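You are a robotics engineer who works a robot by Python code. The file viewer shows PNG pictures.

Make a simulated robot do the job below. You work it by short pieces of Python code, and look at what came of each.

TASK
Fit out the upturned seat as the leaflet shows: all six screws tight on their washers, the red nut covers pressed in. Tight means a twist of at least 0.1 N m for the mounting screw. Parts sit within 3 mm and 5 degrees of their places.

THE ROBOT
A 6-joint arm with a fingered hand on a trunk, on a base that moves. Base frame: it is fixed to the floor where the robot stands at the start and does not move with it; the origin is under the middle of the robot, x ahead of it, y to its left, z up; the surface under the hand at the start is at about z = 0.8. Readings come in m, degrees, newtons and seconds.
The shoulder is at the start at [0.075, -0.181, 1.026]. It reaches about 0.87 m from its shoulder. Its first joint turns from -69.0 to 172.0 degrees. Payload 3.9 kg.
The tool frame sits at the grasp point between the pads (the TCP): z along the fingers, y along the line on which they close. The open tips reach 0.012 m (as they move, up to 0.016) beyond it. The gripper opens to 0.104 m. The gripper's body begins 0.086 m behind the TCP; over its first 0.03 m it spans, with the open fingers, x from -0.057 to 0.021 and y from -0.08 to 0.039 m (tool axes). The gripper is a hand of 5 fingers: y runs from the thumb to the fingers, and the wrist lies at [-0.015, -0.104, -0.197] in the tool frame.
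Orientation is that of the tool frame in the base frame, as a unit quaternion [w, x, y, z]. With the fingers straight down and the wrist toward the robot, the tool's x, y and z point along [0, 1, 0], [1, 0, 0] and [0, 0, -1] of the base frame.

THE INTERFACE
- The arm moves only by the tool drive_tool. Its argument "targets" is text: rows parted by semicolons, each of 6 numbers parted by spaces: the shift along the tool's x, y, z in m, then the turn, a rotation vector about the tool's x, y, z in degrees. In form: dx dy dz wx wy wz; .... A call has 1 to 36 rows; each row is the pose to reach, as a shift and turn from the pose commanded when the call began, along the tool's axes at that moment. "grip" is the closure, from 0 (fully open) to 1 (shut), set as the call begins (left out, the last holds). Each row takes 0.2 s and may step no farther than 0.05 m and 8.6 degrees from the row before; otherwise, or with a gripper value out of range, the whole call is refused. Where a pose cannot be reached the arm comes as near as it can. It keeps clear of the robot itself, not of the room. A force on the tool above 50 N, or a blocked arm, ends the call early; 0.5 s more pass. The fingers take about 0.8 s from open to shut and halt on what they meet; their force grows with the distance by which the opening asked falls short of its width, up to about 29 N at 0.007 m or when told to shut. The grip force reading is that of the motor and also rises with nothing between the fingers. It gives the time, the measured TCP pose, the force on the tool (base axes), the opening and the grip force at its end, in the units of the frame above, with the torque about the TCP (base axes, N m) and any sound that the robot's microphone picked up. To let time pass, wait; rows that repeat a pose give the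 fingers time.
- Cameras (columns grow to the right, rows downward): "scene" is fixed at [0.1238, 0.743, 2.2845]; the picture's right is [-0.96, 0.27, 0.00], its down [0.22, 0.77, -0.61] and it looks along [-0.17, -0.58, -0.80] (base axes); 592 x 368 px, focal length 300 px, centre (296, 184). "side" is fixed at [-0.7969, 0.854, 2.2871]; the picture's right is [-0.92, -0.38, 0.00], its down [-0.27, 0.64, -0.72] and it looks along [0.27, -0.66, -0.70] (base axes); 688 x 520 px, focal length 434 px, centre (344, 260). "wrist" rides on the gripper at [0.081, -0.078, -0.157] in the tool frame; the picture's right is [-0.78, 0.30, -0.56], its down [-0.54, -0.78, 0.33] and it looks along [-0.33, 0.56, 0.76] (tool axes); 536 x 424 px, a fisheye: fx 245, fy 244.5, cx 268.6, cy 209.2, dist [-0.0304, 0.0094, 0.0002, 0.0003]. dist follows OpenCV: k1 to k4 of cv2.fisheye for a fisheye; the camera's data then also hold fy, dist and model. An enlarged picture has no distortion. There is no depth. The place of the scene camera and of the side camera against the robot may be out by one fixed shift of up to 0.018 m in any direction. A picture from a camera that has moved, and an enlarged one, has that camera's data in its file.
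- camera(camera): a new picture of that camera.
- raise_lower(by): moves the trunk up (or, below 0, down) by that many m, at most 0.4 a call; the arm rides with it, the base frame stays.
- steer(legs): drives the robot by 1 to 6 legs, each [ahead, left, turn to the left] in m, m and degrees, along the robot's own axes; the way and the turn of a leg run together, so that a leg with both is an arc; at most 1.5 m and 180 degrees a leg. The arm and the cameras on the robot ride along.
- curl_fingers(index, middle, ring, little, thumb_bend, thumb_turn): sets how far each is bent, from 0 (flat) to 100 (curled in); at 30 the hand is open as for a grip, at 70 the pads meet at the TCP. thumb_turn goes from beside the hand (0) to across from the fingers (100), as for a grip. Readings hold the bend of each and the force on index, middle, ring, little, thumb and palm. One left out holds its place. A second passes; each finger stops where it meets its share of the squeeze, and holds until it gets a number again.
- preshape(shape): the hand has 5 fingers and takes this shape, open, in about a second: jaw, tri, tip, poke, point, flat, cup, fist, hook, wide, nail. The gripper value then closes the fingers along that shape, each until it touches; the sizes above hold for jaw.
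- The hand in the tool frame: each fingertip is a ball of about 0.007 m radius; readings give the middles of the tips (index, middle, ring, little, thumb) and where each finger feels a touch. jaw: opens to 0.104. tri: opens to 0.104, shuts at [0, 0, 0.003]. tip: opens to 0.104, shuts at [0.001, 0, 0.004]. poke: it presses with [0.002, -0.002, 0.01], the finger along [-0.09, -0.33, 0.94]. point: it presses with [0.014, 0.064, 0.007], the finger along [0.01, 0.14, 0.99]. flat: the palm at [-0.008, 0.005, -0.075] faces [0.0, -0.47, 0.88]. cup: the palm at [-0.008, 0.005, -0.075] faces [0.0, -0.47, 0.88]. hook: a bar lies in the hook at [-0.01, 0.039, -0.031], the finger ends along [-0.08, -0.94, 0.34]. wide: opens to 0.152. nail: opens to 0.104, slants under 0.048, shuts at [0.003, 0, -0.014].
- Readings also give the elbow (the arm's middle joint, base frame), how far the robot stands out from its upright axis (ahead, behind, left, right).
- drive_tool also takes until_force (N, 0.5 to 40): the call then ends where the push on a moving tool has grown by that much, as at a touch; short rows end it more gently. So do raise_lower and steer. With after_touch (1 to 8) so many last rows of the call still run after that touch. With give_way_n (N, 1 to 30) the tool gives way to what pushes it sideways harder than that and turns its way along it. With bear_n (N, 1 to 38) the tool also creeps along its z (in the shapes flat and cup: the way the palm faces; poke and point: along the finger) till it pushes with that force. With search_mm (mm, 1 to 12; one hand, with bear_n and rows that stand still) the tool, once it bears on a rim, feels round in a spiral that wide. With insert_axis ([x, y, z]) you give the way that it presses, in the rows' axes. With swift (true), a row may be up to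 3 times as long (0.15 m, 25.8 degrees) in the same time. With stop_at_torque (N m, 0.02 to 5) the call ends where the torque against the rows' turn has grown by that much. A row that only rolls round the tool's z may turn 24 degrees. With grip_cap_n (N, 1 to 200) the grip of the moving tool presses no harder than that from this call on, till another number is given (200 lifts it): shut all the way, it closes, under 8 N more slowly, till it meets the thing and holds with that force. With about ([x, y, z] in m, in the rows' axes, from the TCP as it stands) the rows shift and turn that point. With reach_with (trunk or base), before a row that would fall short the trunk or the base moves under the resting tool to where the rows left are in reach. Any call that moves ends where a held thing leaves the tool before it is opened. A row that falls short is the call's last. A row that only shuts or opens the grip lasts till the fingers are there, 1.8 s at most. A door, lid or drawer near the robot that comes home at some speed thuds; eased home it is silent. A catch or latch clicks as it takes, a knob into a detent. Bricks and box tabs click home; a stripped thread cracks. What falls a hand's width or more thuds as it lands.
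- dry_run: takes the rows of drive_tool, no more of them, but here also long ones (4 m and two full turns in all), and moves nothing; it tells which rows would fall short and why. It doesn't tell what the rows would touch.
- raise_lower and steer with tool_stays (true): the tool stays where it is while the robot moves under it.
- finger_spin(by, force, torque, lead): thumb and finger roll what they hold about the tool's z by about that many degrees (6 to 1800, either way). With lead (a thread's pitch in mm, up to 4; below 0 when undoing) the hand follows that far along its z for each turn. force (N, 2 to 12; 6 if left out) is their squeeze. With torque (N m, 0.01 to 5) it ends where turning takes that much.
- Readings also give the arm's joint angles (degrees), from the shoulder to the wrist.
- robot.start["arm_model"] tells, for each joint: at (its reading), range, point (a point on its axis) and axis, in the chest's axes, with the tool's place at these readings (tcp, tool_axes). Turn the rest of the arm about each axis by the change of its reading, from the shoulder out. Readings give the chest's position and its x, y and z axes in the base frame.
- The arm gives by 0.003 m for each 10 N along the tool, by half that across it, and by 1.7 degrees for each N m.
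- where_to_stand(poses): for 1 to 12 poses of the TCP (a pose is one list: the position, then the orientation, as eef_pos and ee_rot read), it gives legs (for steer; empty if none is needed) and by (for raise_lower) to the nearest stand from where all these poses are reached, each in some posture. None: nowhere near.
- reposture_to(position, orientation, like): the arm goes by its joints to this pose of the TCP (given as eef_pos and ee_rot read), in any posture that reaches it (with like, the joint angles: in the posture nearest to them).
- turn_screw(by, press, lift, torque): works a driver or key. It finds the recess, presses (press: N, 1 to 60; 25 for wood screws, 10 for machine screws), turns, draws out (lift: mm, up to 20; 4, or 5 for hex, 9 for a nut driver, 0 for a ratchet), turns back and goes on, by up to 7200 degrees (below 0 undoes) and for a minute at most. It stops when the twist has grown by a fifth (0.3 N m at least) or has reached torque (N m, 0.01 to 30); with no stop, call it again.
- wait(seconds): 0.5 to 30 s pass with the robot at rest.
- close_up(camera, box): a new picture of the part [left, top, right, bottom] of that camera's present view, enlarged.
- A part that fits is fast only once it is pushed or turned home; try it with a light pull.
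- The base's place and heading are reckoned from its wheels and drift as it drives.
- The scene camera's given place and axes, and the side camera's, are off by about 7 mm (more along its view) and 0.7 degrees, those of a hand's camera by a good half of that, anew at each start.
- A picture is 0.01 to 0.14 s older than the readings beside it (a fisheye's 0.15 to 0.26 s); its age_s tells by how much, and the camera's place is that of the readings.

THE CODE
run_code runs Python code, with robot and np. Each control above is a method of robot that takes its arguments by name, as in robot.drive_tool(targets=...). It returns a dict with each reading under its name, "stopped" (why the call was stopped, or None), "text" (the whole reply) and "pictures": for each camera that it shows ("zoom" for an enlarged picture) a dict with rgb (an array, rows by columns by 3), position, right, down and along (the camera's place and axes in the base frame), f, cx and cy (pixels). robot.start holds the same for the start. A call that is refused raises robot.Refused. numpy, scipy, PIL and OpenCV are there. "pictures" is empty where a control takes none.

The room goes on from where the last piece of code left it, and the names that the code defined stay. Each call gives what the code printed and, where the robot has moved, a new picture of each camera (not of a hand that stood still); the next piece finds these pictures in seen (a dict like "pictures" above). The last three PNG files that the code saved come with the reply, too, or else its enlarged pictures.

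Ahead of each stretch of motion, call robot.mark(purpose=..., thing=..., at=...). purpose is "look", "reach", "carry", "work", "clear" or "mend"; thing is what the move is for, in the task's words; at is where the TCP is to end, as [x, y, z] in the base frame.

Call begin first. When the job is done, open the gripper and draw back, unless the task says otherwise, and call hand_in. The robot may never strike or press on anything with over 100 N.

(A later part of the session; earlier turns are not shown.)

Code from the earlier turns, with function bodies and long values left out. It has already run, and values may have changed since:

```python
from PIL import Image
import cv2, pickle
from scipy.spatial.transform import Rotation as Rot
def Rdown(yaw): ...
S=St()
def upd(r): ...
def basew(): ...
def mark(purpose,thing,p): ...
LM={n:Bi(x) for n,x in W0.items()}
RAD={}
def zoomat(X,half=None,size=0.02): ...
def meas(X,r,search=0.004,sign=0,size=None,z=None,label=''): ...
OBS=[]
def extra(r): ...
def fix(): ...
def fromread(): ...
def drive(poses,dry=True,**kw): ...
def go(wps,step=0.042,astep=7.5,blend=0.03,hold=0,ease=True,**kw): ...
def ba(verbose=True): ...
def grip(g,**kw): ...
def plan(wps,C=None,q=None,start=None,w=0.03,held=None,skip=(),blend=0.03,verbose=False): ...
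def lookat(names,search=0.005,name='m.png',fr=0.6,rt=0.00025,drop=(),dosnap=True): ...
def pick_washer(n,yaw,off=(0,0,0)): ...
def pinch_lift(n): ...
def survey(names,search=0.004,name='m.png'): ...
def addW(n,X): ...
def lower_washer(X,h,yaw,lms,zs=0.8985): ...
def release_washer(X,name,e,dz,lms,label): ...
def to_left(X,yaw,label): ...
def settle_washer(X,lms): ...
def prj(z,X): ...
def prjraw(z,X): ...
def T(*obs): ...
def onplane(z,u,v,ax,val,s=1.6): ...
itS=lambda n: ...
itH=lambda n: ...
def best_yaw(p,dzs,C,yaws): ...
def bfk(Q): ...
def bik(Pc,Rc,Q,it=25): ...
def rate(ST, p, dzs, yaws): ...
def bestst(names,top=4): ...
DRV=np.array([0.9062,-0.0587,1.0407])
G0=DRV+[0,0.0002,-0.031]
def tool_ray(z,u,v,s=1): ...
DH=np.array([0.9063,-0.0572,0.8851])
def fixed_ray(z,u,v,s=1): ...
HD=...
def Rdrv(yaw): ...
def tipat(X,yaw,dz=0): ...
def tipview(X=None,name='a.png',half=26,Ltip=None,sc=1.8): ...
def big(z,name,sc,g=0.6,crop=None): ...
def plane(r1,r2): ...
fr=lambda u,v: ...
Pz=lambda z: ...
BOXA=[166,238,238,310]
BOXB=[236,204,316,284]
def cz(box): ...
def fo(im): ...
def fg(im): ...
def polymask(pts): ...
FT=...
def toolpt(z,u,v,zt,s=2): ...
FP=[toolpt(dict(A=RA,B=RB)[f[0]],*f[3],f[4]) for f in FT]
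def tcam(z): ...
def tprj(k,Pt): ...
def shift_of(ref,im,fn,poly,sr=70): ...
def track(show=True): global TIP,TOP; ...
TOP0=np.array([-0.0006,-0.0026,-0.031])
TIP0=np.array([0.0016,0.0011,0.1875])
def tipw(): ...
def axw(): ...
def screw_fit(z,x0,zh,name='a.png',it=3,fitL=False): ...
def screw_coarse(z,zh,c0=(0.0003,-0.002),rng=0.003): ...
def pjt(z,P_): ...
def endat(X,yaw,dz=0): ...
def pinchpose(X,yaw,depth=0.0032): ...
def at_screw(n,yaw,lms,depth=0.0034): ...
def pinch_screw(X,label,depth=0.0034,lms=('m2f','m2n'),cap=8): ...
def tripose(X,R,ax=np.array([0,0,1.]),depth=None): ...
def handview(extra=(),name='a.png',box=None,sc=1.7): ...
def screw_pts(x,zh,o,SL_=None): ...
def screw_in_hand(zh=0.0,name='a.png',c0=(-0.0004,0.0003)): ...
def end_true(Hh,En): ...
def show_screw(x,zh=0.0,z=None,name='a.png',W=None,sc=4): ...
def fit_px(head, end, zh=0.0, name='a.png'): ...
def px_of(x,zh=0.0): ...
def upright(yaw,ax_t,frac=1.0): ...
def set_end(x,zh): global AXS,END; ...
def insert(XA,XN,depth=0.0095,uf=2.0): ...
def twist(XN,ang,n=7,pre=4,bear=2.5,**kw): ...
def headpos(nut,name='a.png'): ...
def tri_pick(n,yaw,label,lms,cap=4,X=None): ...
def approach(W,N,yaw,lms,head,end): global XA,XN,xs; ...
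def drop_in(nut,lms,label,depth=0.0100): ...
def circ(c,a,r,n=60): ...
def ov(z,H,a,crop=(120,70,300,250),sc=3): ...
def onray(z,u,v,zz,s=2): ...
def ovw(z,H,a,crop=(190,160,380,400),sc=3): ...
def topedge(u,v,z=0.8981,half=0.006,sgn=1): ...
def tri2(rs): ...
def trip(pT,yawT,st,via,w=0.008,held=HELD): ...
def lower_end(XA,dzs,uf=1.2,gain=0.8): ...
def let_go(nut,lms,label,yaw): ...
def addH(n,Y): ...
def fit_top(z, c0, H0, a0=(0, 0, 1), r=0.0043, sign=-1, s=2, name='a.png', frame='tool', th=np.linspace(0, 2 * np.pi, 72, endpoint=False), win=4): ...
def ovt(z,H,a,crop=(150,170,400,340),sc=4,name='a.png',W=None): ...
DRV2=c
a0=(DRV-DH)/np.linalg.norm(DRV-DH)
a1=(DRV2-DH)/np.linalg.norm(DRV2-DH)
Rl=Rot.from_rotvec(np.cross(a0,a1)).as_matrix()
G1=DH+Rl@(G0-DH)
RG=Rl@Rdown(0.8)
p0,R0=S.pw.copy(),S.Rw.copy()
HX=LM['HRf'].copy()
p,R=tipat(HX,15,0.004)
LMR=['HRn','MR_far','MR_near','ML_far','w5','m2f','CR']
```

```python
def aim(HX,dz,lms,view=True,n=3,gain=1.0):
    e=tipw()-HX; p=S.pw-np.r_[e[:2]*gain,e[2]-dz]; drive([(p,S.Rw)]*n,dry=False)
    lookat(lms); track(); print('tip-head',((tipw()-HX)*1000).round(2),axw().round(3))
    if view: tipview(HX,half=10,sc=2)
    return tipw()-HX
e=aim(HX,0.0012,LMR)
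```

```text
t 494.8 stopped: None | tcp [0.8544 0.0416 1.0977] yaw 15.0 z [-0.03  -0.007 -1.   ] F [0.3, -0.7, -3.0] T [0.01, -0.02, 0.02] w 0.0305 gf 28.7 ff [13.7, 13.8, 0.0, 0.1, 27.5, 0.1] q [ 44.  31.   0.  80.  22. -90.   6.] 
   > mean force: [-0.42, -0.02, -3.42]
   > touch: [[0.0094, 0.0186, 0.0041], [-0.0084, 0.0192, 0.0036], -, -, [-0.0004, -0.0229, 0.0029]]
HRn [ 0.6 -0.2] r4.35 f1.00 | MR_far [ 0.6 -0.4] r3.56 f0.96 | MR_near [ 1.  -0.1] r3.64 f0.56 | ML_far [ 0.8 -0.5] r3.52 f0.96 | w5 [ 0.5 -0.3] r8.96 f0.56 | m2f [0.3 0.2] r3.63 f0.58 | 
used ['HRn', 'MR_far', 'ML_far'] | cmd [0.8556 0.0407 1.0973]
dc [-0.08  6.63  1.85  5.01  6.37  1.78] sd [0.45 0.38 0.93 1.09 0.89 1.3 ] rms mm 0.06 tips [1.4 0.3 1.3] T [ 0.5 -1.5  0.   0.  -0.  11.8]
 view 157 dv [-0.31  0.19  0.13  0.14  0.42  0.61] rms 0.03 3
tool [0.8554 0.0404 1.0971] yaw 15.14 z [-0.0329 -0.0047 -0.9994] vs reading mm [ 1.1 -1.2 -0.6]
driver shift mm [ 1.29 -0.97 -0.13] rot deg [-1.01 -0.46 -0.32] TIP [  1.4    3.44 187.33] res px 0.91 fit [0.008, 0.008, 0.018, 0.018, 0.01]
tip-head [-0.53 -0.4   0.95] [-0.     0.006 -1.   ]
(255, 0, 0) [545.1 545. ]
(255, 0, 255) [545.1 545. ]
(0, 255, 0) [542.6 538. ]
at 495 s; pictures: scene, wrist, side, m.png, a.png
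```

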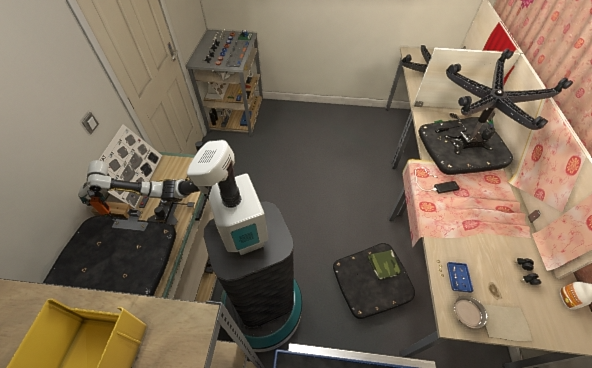

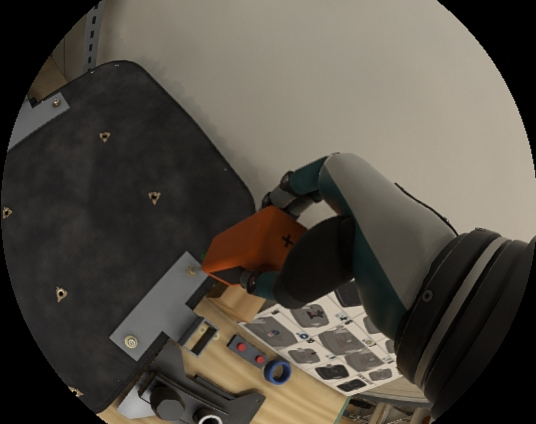

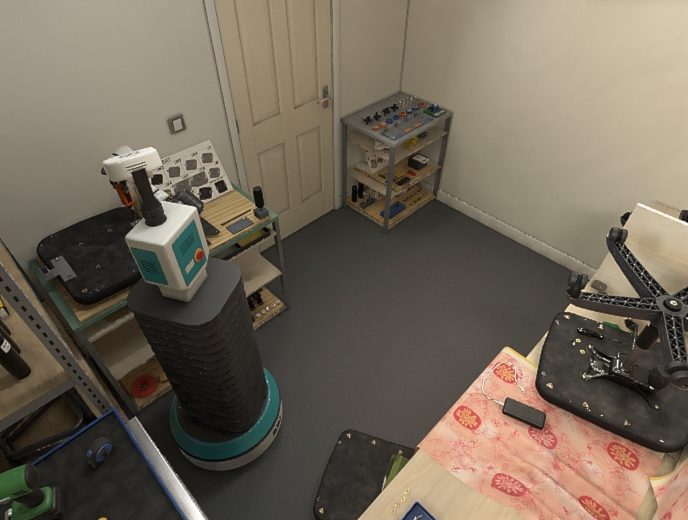

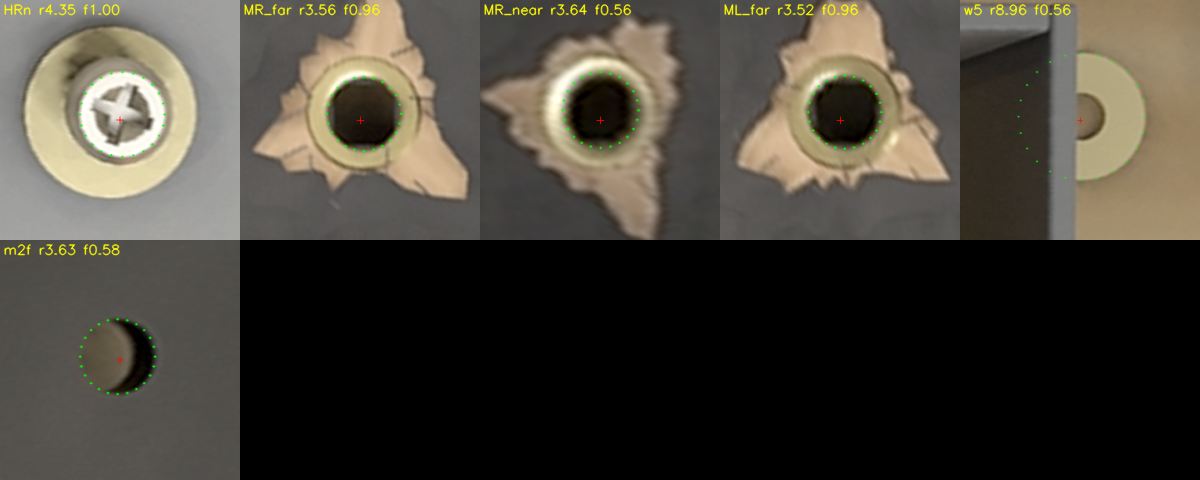

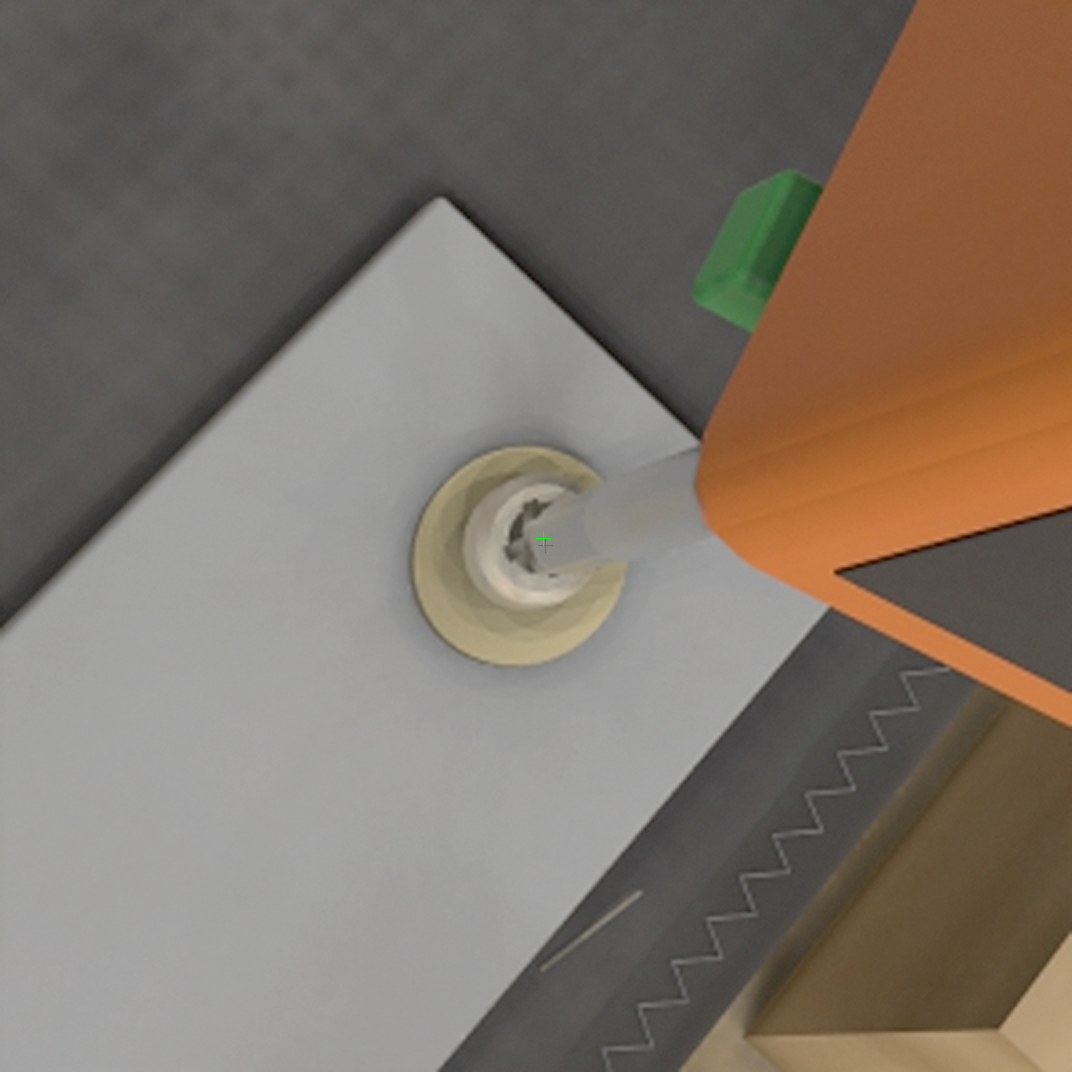

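```python
mark('work','screw in the right bracket, far hole',S.pw+[0,0,-0.007])
p0,R0=S.pw+[0.0004,0.0003,0],S.Rw.copy()
r=drive([(p0,R0)]*10,dry=False,bear_n=10)
print(r['text'][-250:])
lookat(LMR); track(); print('tip-head',((tipw()-HX)*1000).round(2),axw().round(3)); tipview(HX,half=10,sc=2)
```

```text
t 497.0 stopped: None | tcp [0.8551 0.0416 1.0959] yaw 15.2 z [-0.025 -0.006 -1.   ] F [-0.2, 0.5, 5.9] T [0.0, 0.02, -0.01] w 0.0306 gf 29.2 ff [15.0, 14.8, 0.0, 0.0, 30.1, 0.1] q [ 44.  31.   0.  80.  22. -89.   6.] 
   > mean force: [-0.18, 0.14, 6.01]
   > touch: [[0.0092, 0.0189, 0.0044], [-0.0075, 0.0183, 0.0041], -, -, [-0.0002, -0.0229, 0.0026]]
vel left (down, up): [-0.433, 0.024]
robot x, y, heading: [0.1765, 0.1091, 6.6]
stands out: [0.64, 0.303, 0.297, 0.534]
chest position: [0.1476, 0.1024, 1.3308]
chest axes: [[0.9938, 0.1108, -0.0027], [-0.1108, 0.9938, 0.0029], [0.003, -0.0026, 1.0]]
HRn [1.  1.5] r4.34 f1.00 | MR_far [0.6 1. ] r3.55 f1.00 | MR_near [0.3 2.1] r3.60 f0.69 | ML_far [0.7 2.1] r3.54 f0.94 | w5 [0.1 1.3] r9.00 f0.51 | m2f [-0.4  1. ] r3.63 f0.57 | 
used ['HRn', 'MR_far', 'MR_near', 'ML_far'] | cmd [0.8551 0.0416 1.0959]
dc [-0.04  6.6   1.85  4.78  6.19  1.7 ] sd [0.45 0.38 0.93 1.08 0.88 1.3 ] rms mm 0.07 tips [1.4 0.3 1.3] T [ 0.5 -2.   0.   0.  -0.  12.1]
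 view 158 dv [-0.29 -0.36  0.55 -2.51  2.04  1.  ] rms 0.09 4
tool [0.856  0.0409 1.0939] yaw 15.15 z [-0.0285 -0.007  -0.9996] vs reading mm [ 1.  -0.4 -1.9]
driver shift mm [ 1.74 -0.86 -0.53] rot deg [-0.89 -0.54  0.05] TIP [  1.58   3.15 186.93] res px 0.66 fit [0.015, 0.003, 0.019, 0.023, 0.015]
tip-head [ 0.66 -0.18 -1.8 ] [ 0.003  0.002 -1.   ]
(255, 0, 0) [547.5 531.9]
(255, 0, 255) [547.5 531.9]
(0, 255, 0) [546.8 534.4]
at 505 s; pictures: scene, wrist, side, m.png, a.png
```

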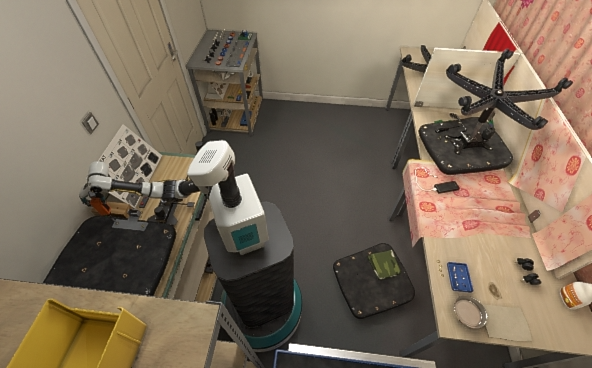

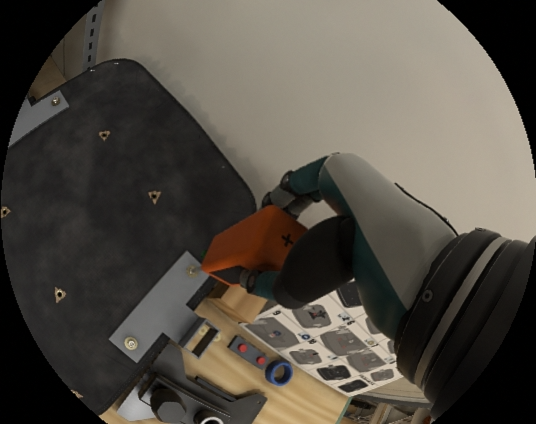

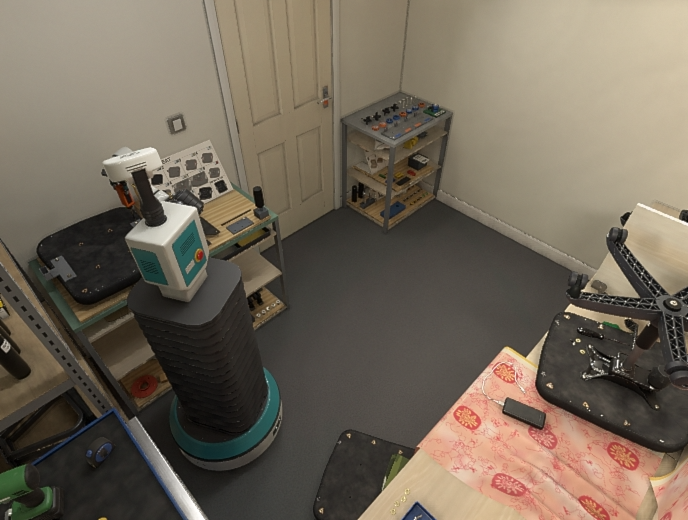

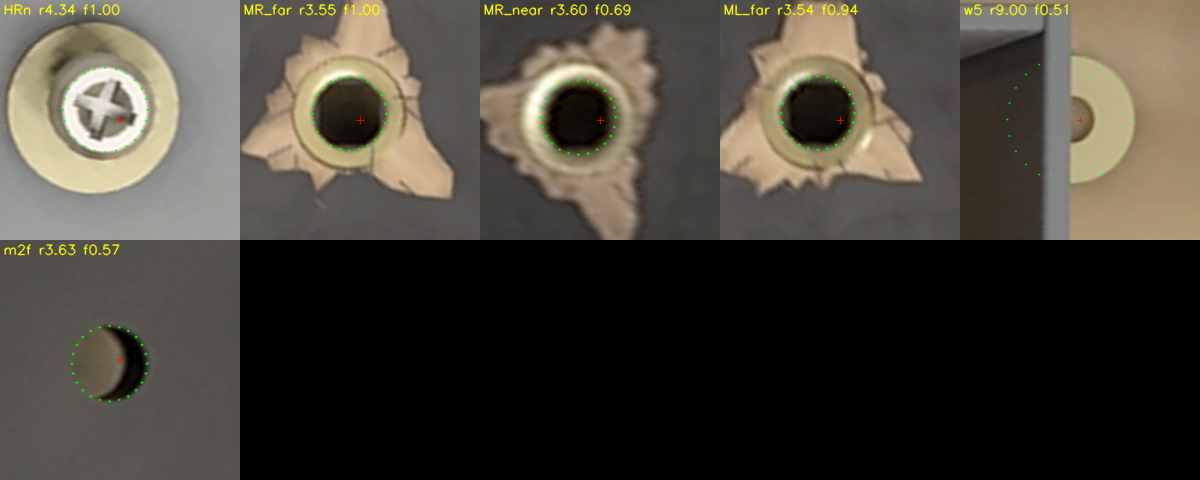

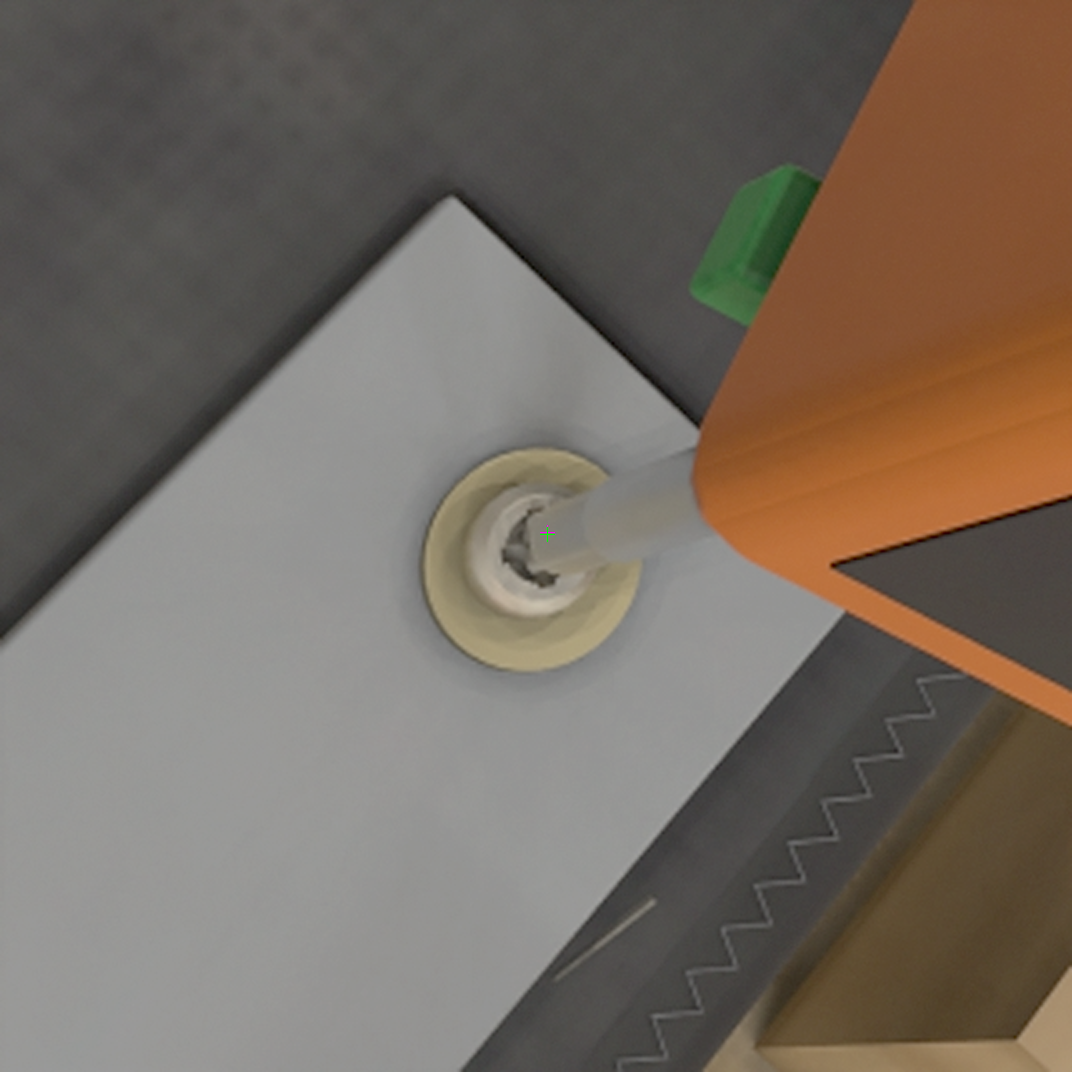

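```python
ims=[]
for i in range(6):
    z=zoomat(HX,half=5); c=prj(z,HX).astype(int); ims.append(cv2.resize(np.clip(255*(z['rgb'][c[1]-50:c[1]+50,c[0]-50:c[0]+60]/255.)**0.8,0,255).astype('uint8'),None,fx=3.3,fy=3.3,interpolation=cv2.INTER_CUBIC)); print({k:v for k,v in z.items() if k in('age_s','clock','time')})
Image.fromarray(np.vstack([np.hstack(ims[:3]),np.hstack(ims[3:])])).save('a.png')
r=robot.camera(camera='wrist'); print(r['text'][:300])
```

```text
{'age_s': 0.22}
{'age_s': 0.237}
{'age_s': 0.221}
{'age_s': 0.218}
{'age_s': 0.221}
{'age_s': 0.222}
taken
at 509 s; pictures: a.png
```

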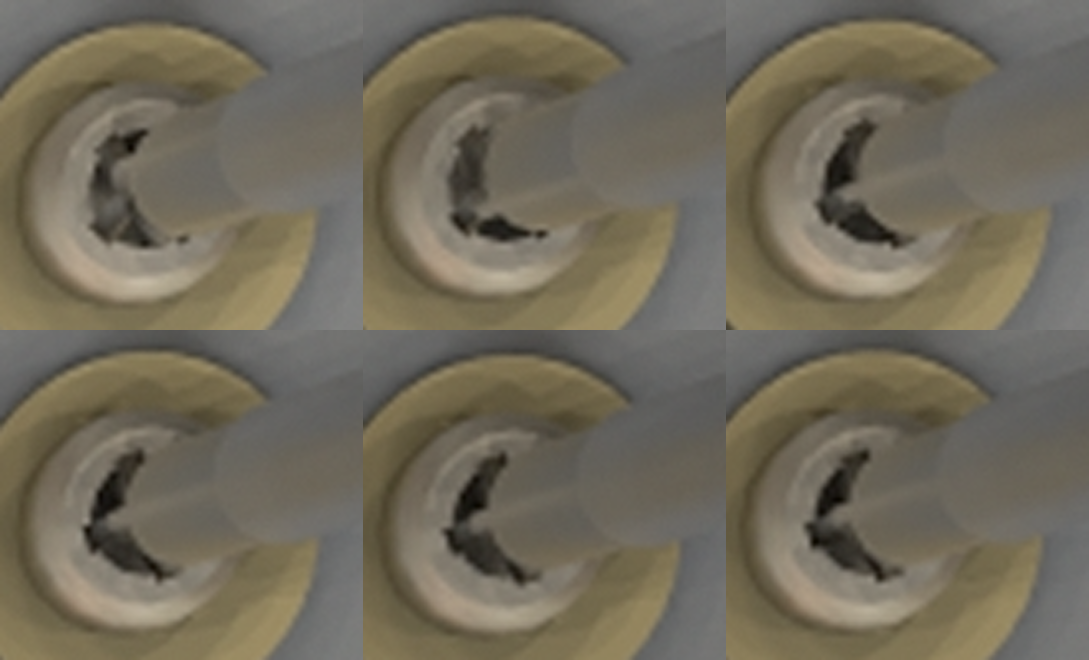

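```python
r=upd(robot.wait(seconds=0.5)); print(r['clock'],r['force'],r['wrist_torque'],r['eef_pos'],r.get('sound'))
fromread()
for i in range(3):
    r=upd(robot.drive_tool(targets=';'.join(['0 0 0 0 0 0']*5),bear_n=13)); print(r['clock'],r['stopped'],r['force'],r['wrist_torque'],r['eef_pos'],[k for k in r if 'sound' in k or 'hear' in k or 'micro' in k]); extra(r)
    if abs(r['wrist_torque'][2])>0.15: break
r=upd(robot.drive_tool(targets='0 0 -0.002 0 0 0;0 0 -0.003 0 0 0')); print(r['clock'],r['force'],r['wrist_torque'],r['eef_pos']); extra(r); fromread()
lookat(LMR); track(); print('tip-head',((tipw()-HX)*1000).round(2),axw().round(3)); tipview(HX,half=10,sc=2)
```

```text
509.6 [0.2, 0.0, 1.6] [0.0, -0.09, 0.18] [0.8047, -0.2903, 1.0907] None
510.9 None [0.2, -0.5, 9.3] [0.03, 0.08, 0.04] [0.8047, -0.2907, 1.0909] []
   > mean force: [0.47, 0.19, 7.41]
   > touch: [[0.0094, 0.0194, 0.0042], [-0.0085, 0.0185, 0.0036], -, -, [0.0039, -0.0233, 0.003]]
512.5 None [1.3, 0.6, 9.4] [0.04, -0.03, 0.26] [0.8045, -0.2902, 1.0892] []
   > mean force: [0.15, 0.35, 9.21]
   > touch: [[0.008, 0.0159, 0.0041], [-0.0081, 0.0212, 0.0038], -, -, [-0.0071, -0.0227, 0.0022]]
513.7 [0.3, 0.4, 5.1] [-0.04, -0.02, 0.26] [0.8052, -0.2904, 1.0901]
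   > touch: [[0.0071, 0.016, 0.0029], [-0.0072, 0.0209, 0.0033], -, -, [-0.0049, -0.0232, 0.0012]]
HRn [-1.1  1.4] r4.34 f1.00 | MR_far [-0.7 -0.9] r3.54 f1.00 | MR_near [-0.9  0.7] r3.77 f0.57 | ML_far [ 2.4 -0.4] r3.53 f0.97 | w5 [ 0.4 -1.9] r9.07 f0.53 | m2f [1.7 2.9] r3.63 f0.58 | 
used ['HRn', 'MR_far', 'ML_far'] | cmd [0.8553 0.0414 1.0902]
dc [-0.03  6.61  1.82  4.8   6.16  1.7 ] sd [0.45 0.38 0.93 1.08 0.88 1.3 ] rms mm 0.07 tips [1.4 0.3 1.3] T [ 0.6 -2.9  0.1  0.  -0.1 13.2]
 view 159 dv [ 0.01 -0.34  1.61  0.79 -1.97  7.4 ] rms 0.09 3
tool [0.8551 0.0406 1.0893] yaw 15.64 z [-0.0314 -0.0039 -0.9995] vs reading mm [-0.3 -0.7 -0.9]
driver shift mm [-3.33  1.7   2.45] rot deg [-0.23  1.62 -5.  ] TIP [  3.68   3.17 189.82] res px 28.49 fit [0.046, 0.03, 0.051, 0.14, 0.073]
tip-head [-1.54  2.13 -9.31] [-0.024  0.04  -0.999]
(255, 0, 0) [552.5 575.8]
(255, 0, 255) [552.5 575.8]
(0, 255, 0) [618.4 567. ]
at 522 s; pictures: scene, wrist, side, m.png, a.png
```

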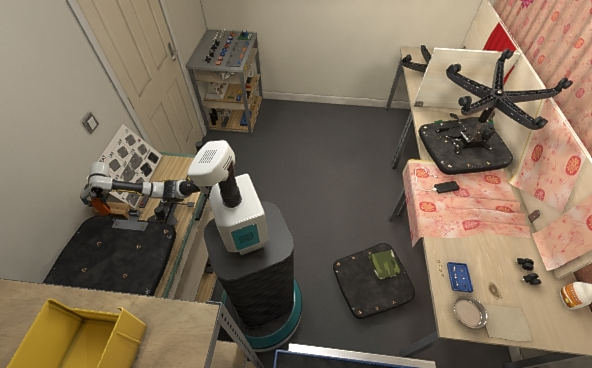

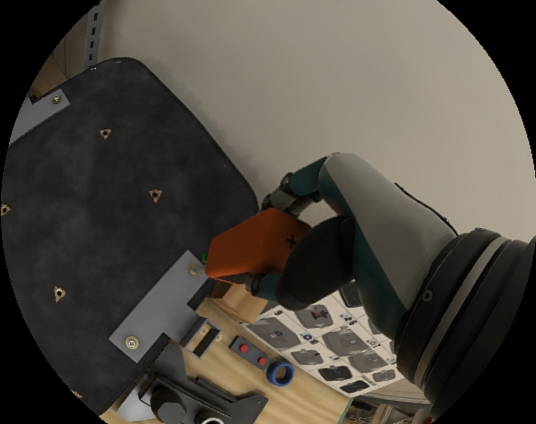

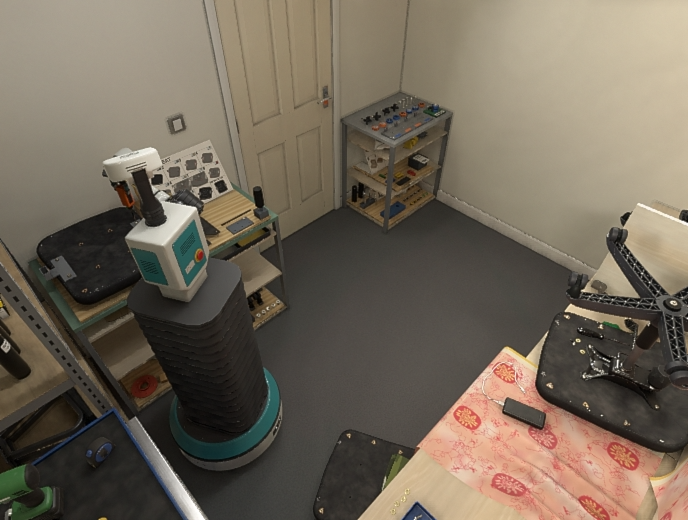

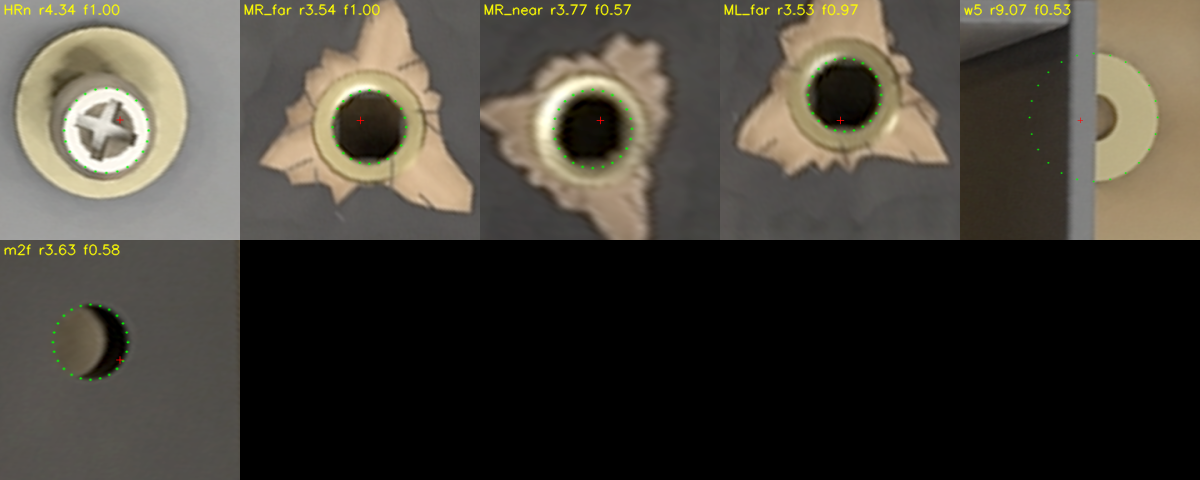

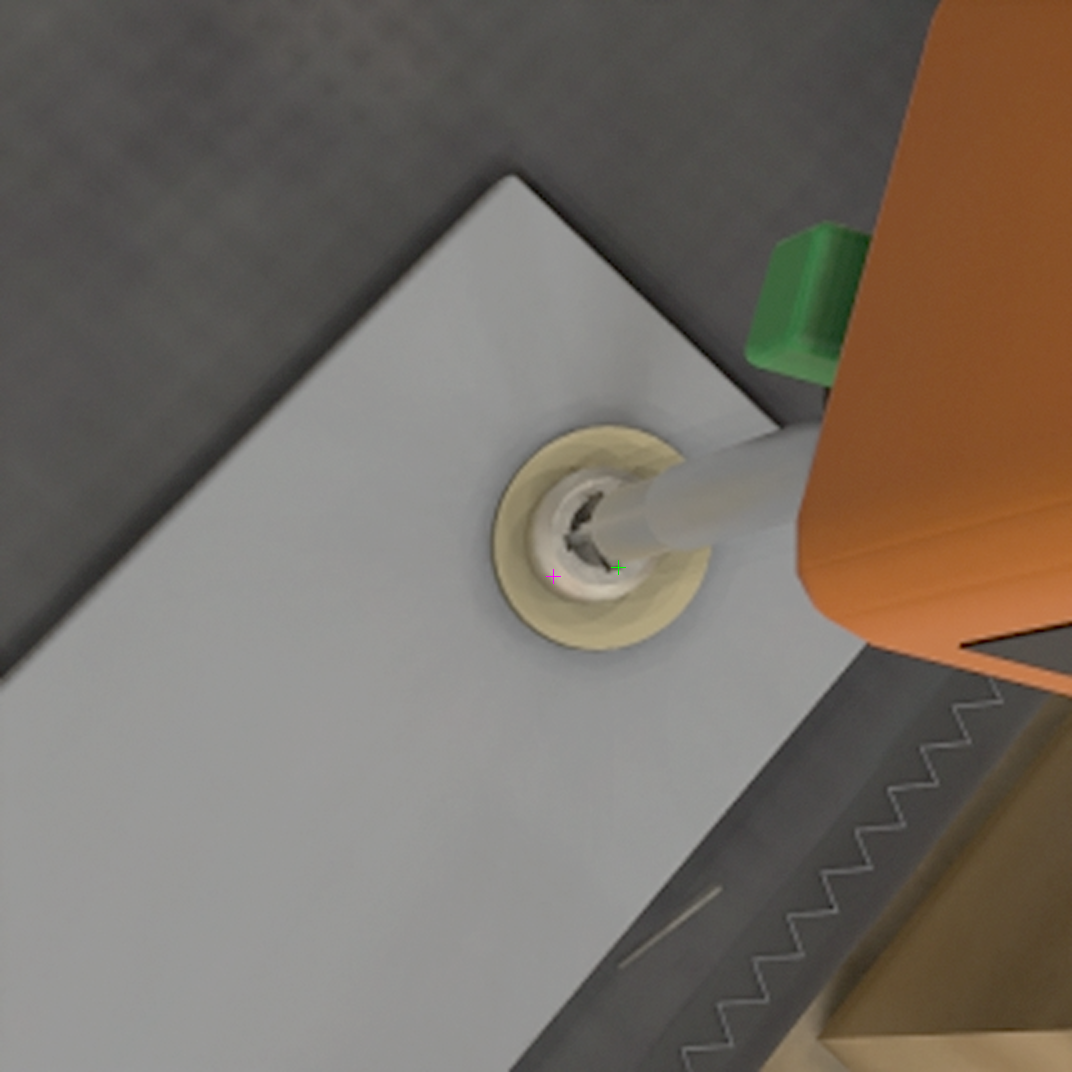

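```python
mark('clear','screw in the right bracket, far hole',S.pw+[0,0,0.03])
p0,R0=S.pw.copy(),S.Rw.copy()
r=drive([(p0+[0,0,z_],R0) for z_ in(0.002,0.005,0.012,0.022,0.03,0.03,0.03)],dry=False)
RAD.pop('HRf')
lookat(LMR); track(); print(tipw(),axw().round(3)); tipview(None,half=16,sc=2)
m=meas(np.r_[LM['BR_far'][:2],0.9045],0.0043,0.003); print((m['Y']-LM['BR_far'])*1000,m['r'],m['fr']); Image.fromarray(m['im']).save('b.png')
print(FT,FP,BOXA,BOXB,TIP0,TOP0)
```

```text
t 524.1 stopped: None | tcp [0.8552 0.0409 1.1166] yaw 15.0 z [-0.034 -0.006 -0.999] F [-0.2, -0.4, -3.0] T [0.02, -0.02, 0.01] w 0.0291 gf 29.2 ff [14.5, 13.4, 0.0, 0.1, 27.9, 0.0] q [ 46.  31.   0.  80.  22. -92.   6.] 
   > mean force: [0.15, 0.21, -2.65]
   > touch: [[0.0078, 0.0194, 0.0039], [-0.0088, 0.0203, 0.0045], -, -, [0.0005, -0.0225, 0.0024]]
HRn [ 0.6 -0.5] r4.36 f1.00 | MR_far [ 0.7 -0.7] r3.55 f0.93 | MR_near [ 1.2 -0.7] r3.73 f0.67 | ML_far [ 0.8 -0.8] r3.51 f0.92 | w5 [ 0.9 -0.2] r8.98 f0.68 | m2f [ 0.8 -0.1] r3.66 f0.58 | 
used ['HRn', 'MR_far', 'MR_near', 'ML_far', 'w5'] | cmd [0.8551 0.0406 1.1193]
dc [-0.01  6.58  1.82  4.67  6.08  1.64] sd [0.45 0.38 0.93 1.08 0.88 1.3 ] rms mm 0.07 tips [1.4 0.3 1.3] T [ 0.6 -3.1  0.1  0.  -0.1 13.5]
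 view 160 dv [-0.41  0.55 -0.47 -0.83  0.38  0.84] rms 0.11 5
tool [0.8549 0.0402 1.1151] yaw 14.99 z [-0.0328 -0.0048 -0.9994] vs reading mm [-0.3 -0.7 -1.5]
driver shift mm [-0.62 -0.2   0.17] rot deg [-0.52 -0.85 -8.18] TIP [ -1.52   2.55 187.66] res px 6.4 fit [0.056, 0.046, 0.067, 0.104, 0.043]
[0.8516 0.0385 0.9275] [-0.008  0.    -1.   ]
(255, 0, 0) [560.9 528.2]
(255, 0, 255) [560.9 528.2]
[-0.2524  0.0888 10.8201] 0.004321355612863618 0.7777777777777778
[('A', <function fo at 0x7fd14574b6a0>, [(672, 468), (770, 425), (790, 480), (760, 512)], (697, 473), 0.063), ('A', <function fo at 0x7fd14574b6a0>, [(915, 605), (935, 560), (1040, 570), (1040, 630), (990, 636)], (990, 626), 0.063), ('A', <function fg at 0x7fd145704040>, [(570, 270), (645, 160), (700, 180), (640, 310)], (625, 235), 0.083), ('B', <function fo at 0x7fd14574b6a0>, [(620, 430), (720, 360), (770, 395), (745, 500), (710, 575), (660, 550)], (711, 468), -0.031), ('B', <function fo at 0x7fd14574b6a0>, [(30, 800), (90, 775), (160, 820), (90, 850), (30, 850)], (92, 802), -0.001)] [array([ 0.0132, -0.0222,  0.063 ]), array([-0.0125, -0.0223,  0.063 ]), array([ 0.0211, -0.0027,  0.083 ]), array([-0.0006, -0.0026, -0.031 ]), array([ 0.0126, -0.0233, -0.001 ])] [166, 238, 238, 310] [236, 204, 316, 284] [0.0016 0.0011 0.1875] [-0.0006 -0.0026 -0.031 ]
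at 534 s; pictures: scene, wrist, side, m.png, a.png, b.png
```

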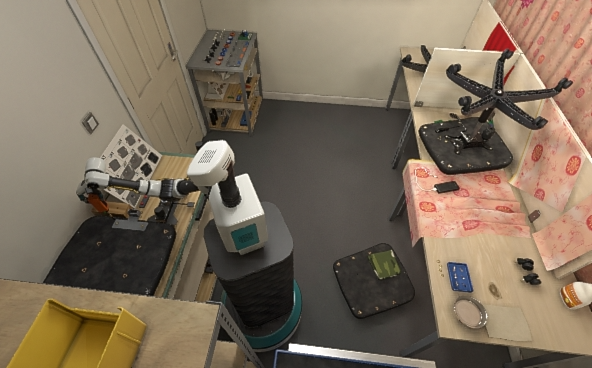

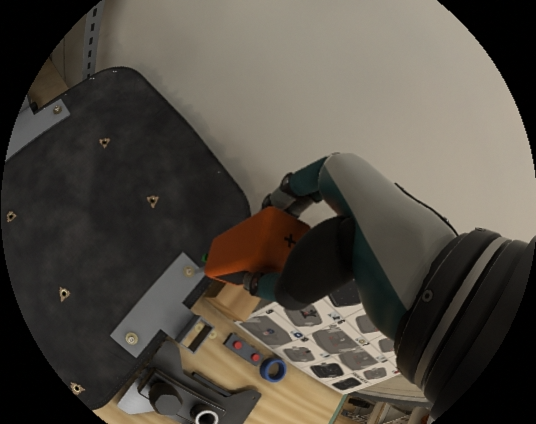

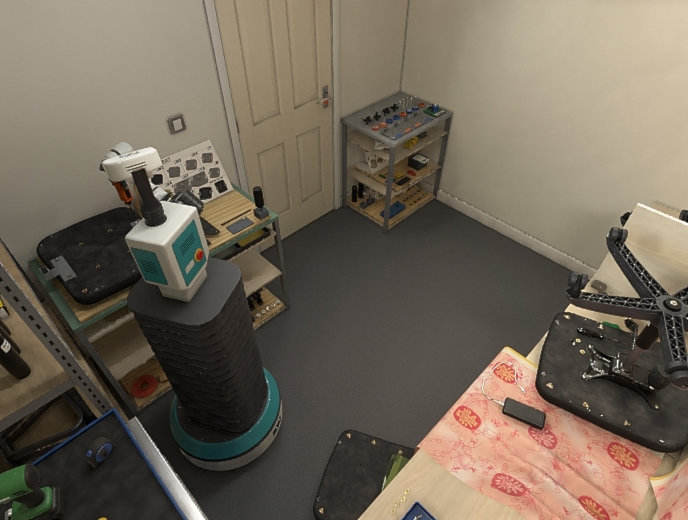

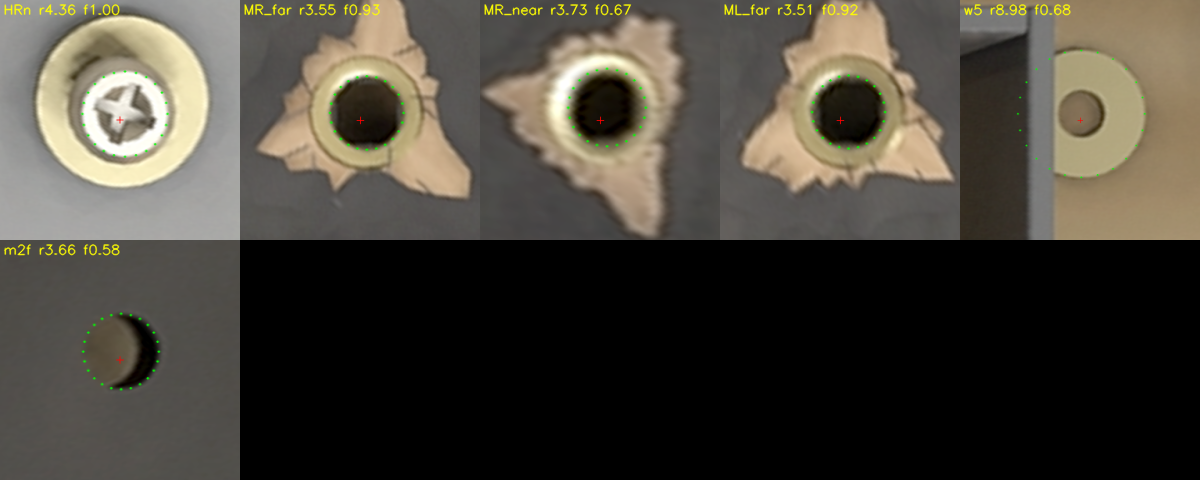

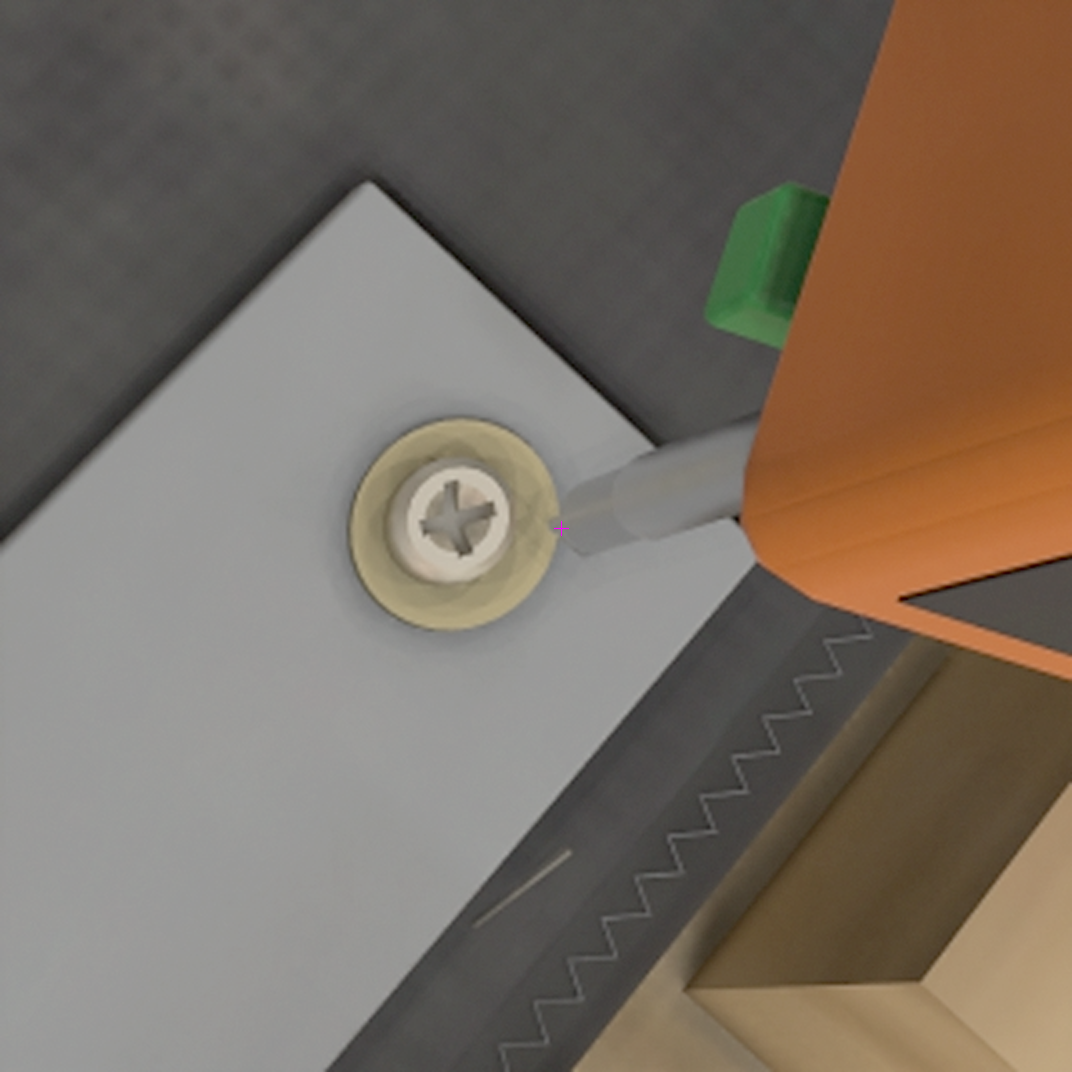

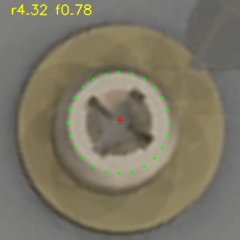

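```python
OBS[:]=[o for o in OBS if not((o[0] in('MR_near','w5')) and o[1]>=156)]; ba(False); fix()
addH('HRf2',np.r_[LM['BR_far'][:2],0.9045])
YW=[0,15,30,45,60,75,90,105]
for n in('BR_near','BL_near','BL_far'):
    print(n)
    STs=np.array([(u,0.17,h) for u in(0.12,0.08,0.05) for h in(30,45,55,65)])
    sc=rate(STs,np.r_[LM[n][:2],1.092],(0.025,0),YW).round()
    for s_,r_ in zip(STs,sc): print(s_,r_)
```

```text
dc [-0.07  6.63  1.83  4.94  6.34  1.79] sd [0.45 0.38 0.93 1.09 0.89 1.3 ] rms mm 0.07 tips [1.4 0.3 1.3] T [ 0.5 -2.9  0.   0.  -0.1 13.3]
 view 160 dv [-0.19  0.34 -0.86  0.07  0.52  0.59] rms 0.05 3
tool [0.855  0.0402 1.1146] yaw 14.97 z [-0.033  -0.0038 -0.9994] vs reading mm [-0.1 -0.8 -1.9]
BR_near
[ 0.12  0.17 30.  ] [ 8. 12.  9.  8. 13. 20. 17.  4.]
[ 0.12  0.17 45.  ] [-9. -9. -9. -9. -9. -9. -9. -9.]
[ 0.12  0.17 55.  ] [-9. -9. -9. -9. -9. -9. -9. -9.]
[ 0.12  0.17 65.  ] [-9. -9. -9. -9. -9. -9. -9. -9.]
[ 0.08  0.17 30.  ] [11. 19. 20. 21. 25. 19.  9. -9.]
[ 0.08  0.17 45.  ] [-9. -9. -9. -9. -9. -9. -9. -9.]
[ 0.08  0.17 55.  ] [-9. -9. -9. -9. -9. -9. -9. -9.]
[ 0.08  0.17 65.  ] [-9. -9. -9. -9. -9. -9. -9. -9.]
[ 0.05  0.17 30.  ] [14. 20. 25. 26. 23. 15.  6. -9.]
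[ 0.05  0.17 45.  ] [-9. -9. -9. -9. -9. -9. -9. 17.]
[ 0.05  0.17 55.  ] [-9. -9. -9. -9. -9. -9. -9. -9.]
[ 0.05  0.17 65.  ] [-9. -9. -9. -9. -9. -9. -9. -9.]
BL_near
[ 0.12  0.17 30.  ] [-9.  1.  3.  6. 10. 13. 16. 15.]
[ 0.12  0.17 45.  ] [14. 17. 17. 16. 15. 13. 11.  7.]
[ 0.12  0.17 55.  ] [ 9. 10. 11. 13. 14. 15. 14.  9.]
[ 0.12  0.17 65.  ] [ 1.  4.  9. 17. 19. 19. 22. 24.]
[ 0.08  0.17 30.  ] [ 3.  5.  8. 11. 14. 17. 19. -9.]
[ 0.08  0.17 45.  ] [19. 21. 22. 21. 20. 18. 15. 12.]
[ 0.08  0.17 55.  ] [13. 15. 16. 17. 19. 18. 16. 11.]
[ 0.08  0.17 65.  ] [ 5.  9. 15. 22. 23. 24. 27. 20.]
[ 0.05  0.17 30.  ] [ 6.  8. 10. 13. 16. 19. -9. -9.]
[ 0.05  0.17 45.  ] [21. 24. 25. 25. 24. 22. 19. 18.]
[ 0.05  0.17 55.  ] [16. 18. 20. 21. 22. 21. 17. 13.]
[ 0.05  0.17 65.  ] [ 9. 13. 18. 24. 27. 28. 25. 17.]
BL_far
[ 0.12  0.17 30.  ] [-9. -9. -9. -9. -9. -9. -9. -9.]
[ 0.12  0.17 45.  ] [26. 29. 31. 34. 34. -9. -9. -9.]
[ 0.12  0.17 55.  ] [28. 30. 31. 31. 30. 29. -9. -9.]
[ 0.12  0.17 65.  ] [20. 24. 27. 30. 31. 28. 23. -9.]
[ 0.08  0.17 30.  ] [-9. -9. -9. -9. -9. -9. -9. -9.]
[ 0.08  0.17 45.  ] [-9. -9.  0. -9. -9. -9. -9. -9.]
[ 0.08  0.17 55.  ] [35. 39. 39. 36. 22. -9. -9. -9.]
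[ 0.08  0.17 65.  ] [29. 31. 33. 34. 32. 23. -9. -9.]
[ 0.05  0.17 30.  ] [-9. -9. -9. -9. -9. -9. -9. -9.]
[ 0.05  0.17 45.  ] [-9. -9. -9. -9. -9. -9. -9. -9.]
[ 0.05  0.17 55.  ] [-9. 14. 14. -9. -9. -9. -9. -9.]
[ 0.05  0.17 65.  ] [35. 36. 34. 29. 16. -9. -9. -9.]
at 534 s; pictures: none, as the robot has not moved
```

```python
HX=LM['HRn'].copy(); print(HX)
for yw in(60,72):
    p,R=tipat(HX,yw,0.004)
    for via in([0.79,0.05,1.12],[0.79,0.09,1.12]):
        wps=[(np.array(via),Rdrv(15+(yw-15)*0.6)),(p+[0.006,0.003,0.014],R),(p,R)]; print(yw,via,plan(wps,w=0.015,held=HD))
```

```text
[0.7119 0.0423 0.9092]
60 [0.79, 0.05, 1.12] n 8 margin 21 err 0.0001 elbow_z 1.15 maxdq 10 det -29..-11 q [ 16.  61.   0. 111.  75. -80.  -9.]
    seat 0.015(held@7), tubeR 0.050(held@2), driver 0.055(held@0), knob 0.068(held@7)
60 [0.79, 0.09, 1.12] n 8 margin 18 err 0.0002 elbow_z 1.14 maxdq 13 det -29..-11 q [ 16.  61.   0. 111.  75. -80.  -9.]
    seat 0.015(held@7), driver 0.059(held@0), tubeR 0.060(held@0), knob 0.068(held@7)
72 [0.79, 0.05, 1.12] n 10 margin 21 err 0.0000 elbow_z 1.15 maxdq 8 det -29..-14 q [ 21.  59.   0. 106.  81. -86. -24.]
    seat 0.015(held@9), tubeR 0.049(held@2), driver 0.053(held@0), knob 0.068(held@9)
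72 [0.79, 0.09, 1.12] n 10 margin 18 err 0.0000 elbow_z 1.14 maxdq 10 det -29..-14 q [ 21.  59.   0. 106.  81. -86. -24.]
    seat 0.015(held@9), driver 0.057(held@0), tubeR 0.060(held@0), knob 0.068(held@9)
at 534 s; pictures: none, as the robot has not moved
```

```python
p,R=tipat(HX,70,0.004); mark('reach','screw in the right bracket, near hole',p)
go([(np.array([0.79,0.052,1.12]),Rdrv(48)),(p+[0.006,0.003,0.014],R),(p,R)],step=0.03,astep=6,hold=2)
LMR=['HRf2','MR_far','MR_near','ML_far','ML_near','CR','HLn','HLf']
lookat(LMR); track(); print('tip-head',(tipw()-HX)*1000,axw()); tipview(HX,half=12,sc=2)
```

```text
t 538.2 stopped: None | tcp [0.712  0.0453 1.1031] yaw 70.1 z [-0.007 -0.022 -1.   ] F [0.1, -0.1, -3.9] T [0.01, 0.01, -0.02] w 0.0294 gf 28.8 ff [13.3, 13.7, 0.0, 0.0, 27.0, 0.0] q [ 21.  58.   0. 108.  79. -86. -21.] 
   > mean force: [-0.16, 0.28, -3.07]
   > touch: [[0.0082, 0.0178, 0.0038], [-0.0093, 0.0199, 0.0054], -, -, [-0.0023, -0.0226, 0.003]]
MR_near [ 0.2 -1.1] r3.56 f0.89 | ML_far [ 0.1 -1.5] r3.53 f0.94 | ML_near [ 0.3 -1.3] r3.52 f0.93 | CR [ 0.1 -1. ] r3.62 f0.75 | HLn [ 0.  -1.4] r4.28 f0.58 | HLf [-0.9 -4.5] r4.29 f0.39 | 
used ['MR_near', 'ML_far', 'ML_near', 'CR'] | cmd [0.7115 0.0448 1.1008]
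dc [-0.07  6.63  1.9   4.94  6.36  1.82] sd [0.45 0.38 0.92 1.08 0.88 1.3 ] rms mm 0.06 tips [1.4 0.3 1.3] T [ 0.5 -2.8  0.   0.  -0.1 13.3]
 view 161 dv [-0.1   0.56 -0.11  0.91 -0.03  0.75] rms 0.02 4
tool [0.7124 0.0459 1.1016] yaw 70.07 z [-0.0094 -0.0219 -0.9997] vs reading mm [ 0.4  0.5 -1.4]
driver shift mm [-0.81 -0.36 -0.35] rot deg [-0.74 -0.21 -8.25] TIP [  0.42   2.96 187.13] res px 7.26 fit [0.06, 0.053, 0.071, 0.105, 0.04]
tip-head [-0.6007  2.3975  5.3314] [-0.0088  0.0081 -0.9999]
(255, 0, 0) [557.5 534.7]
(255, 0, 255) [557.5 534.7]
(0, 255, 0) [540.9 571.8]
at 546 s; pictures: scene, wrist, side, m.png, a.png
```

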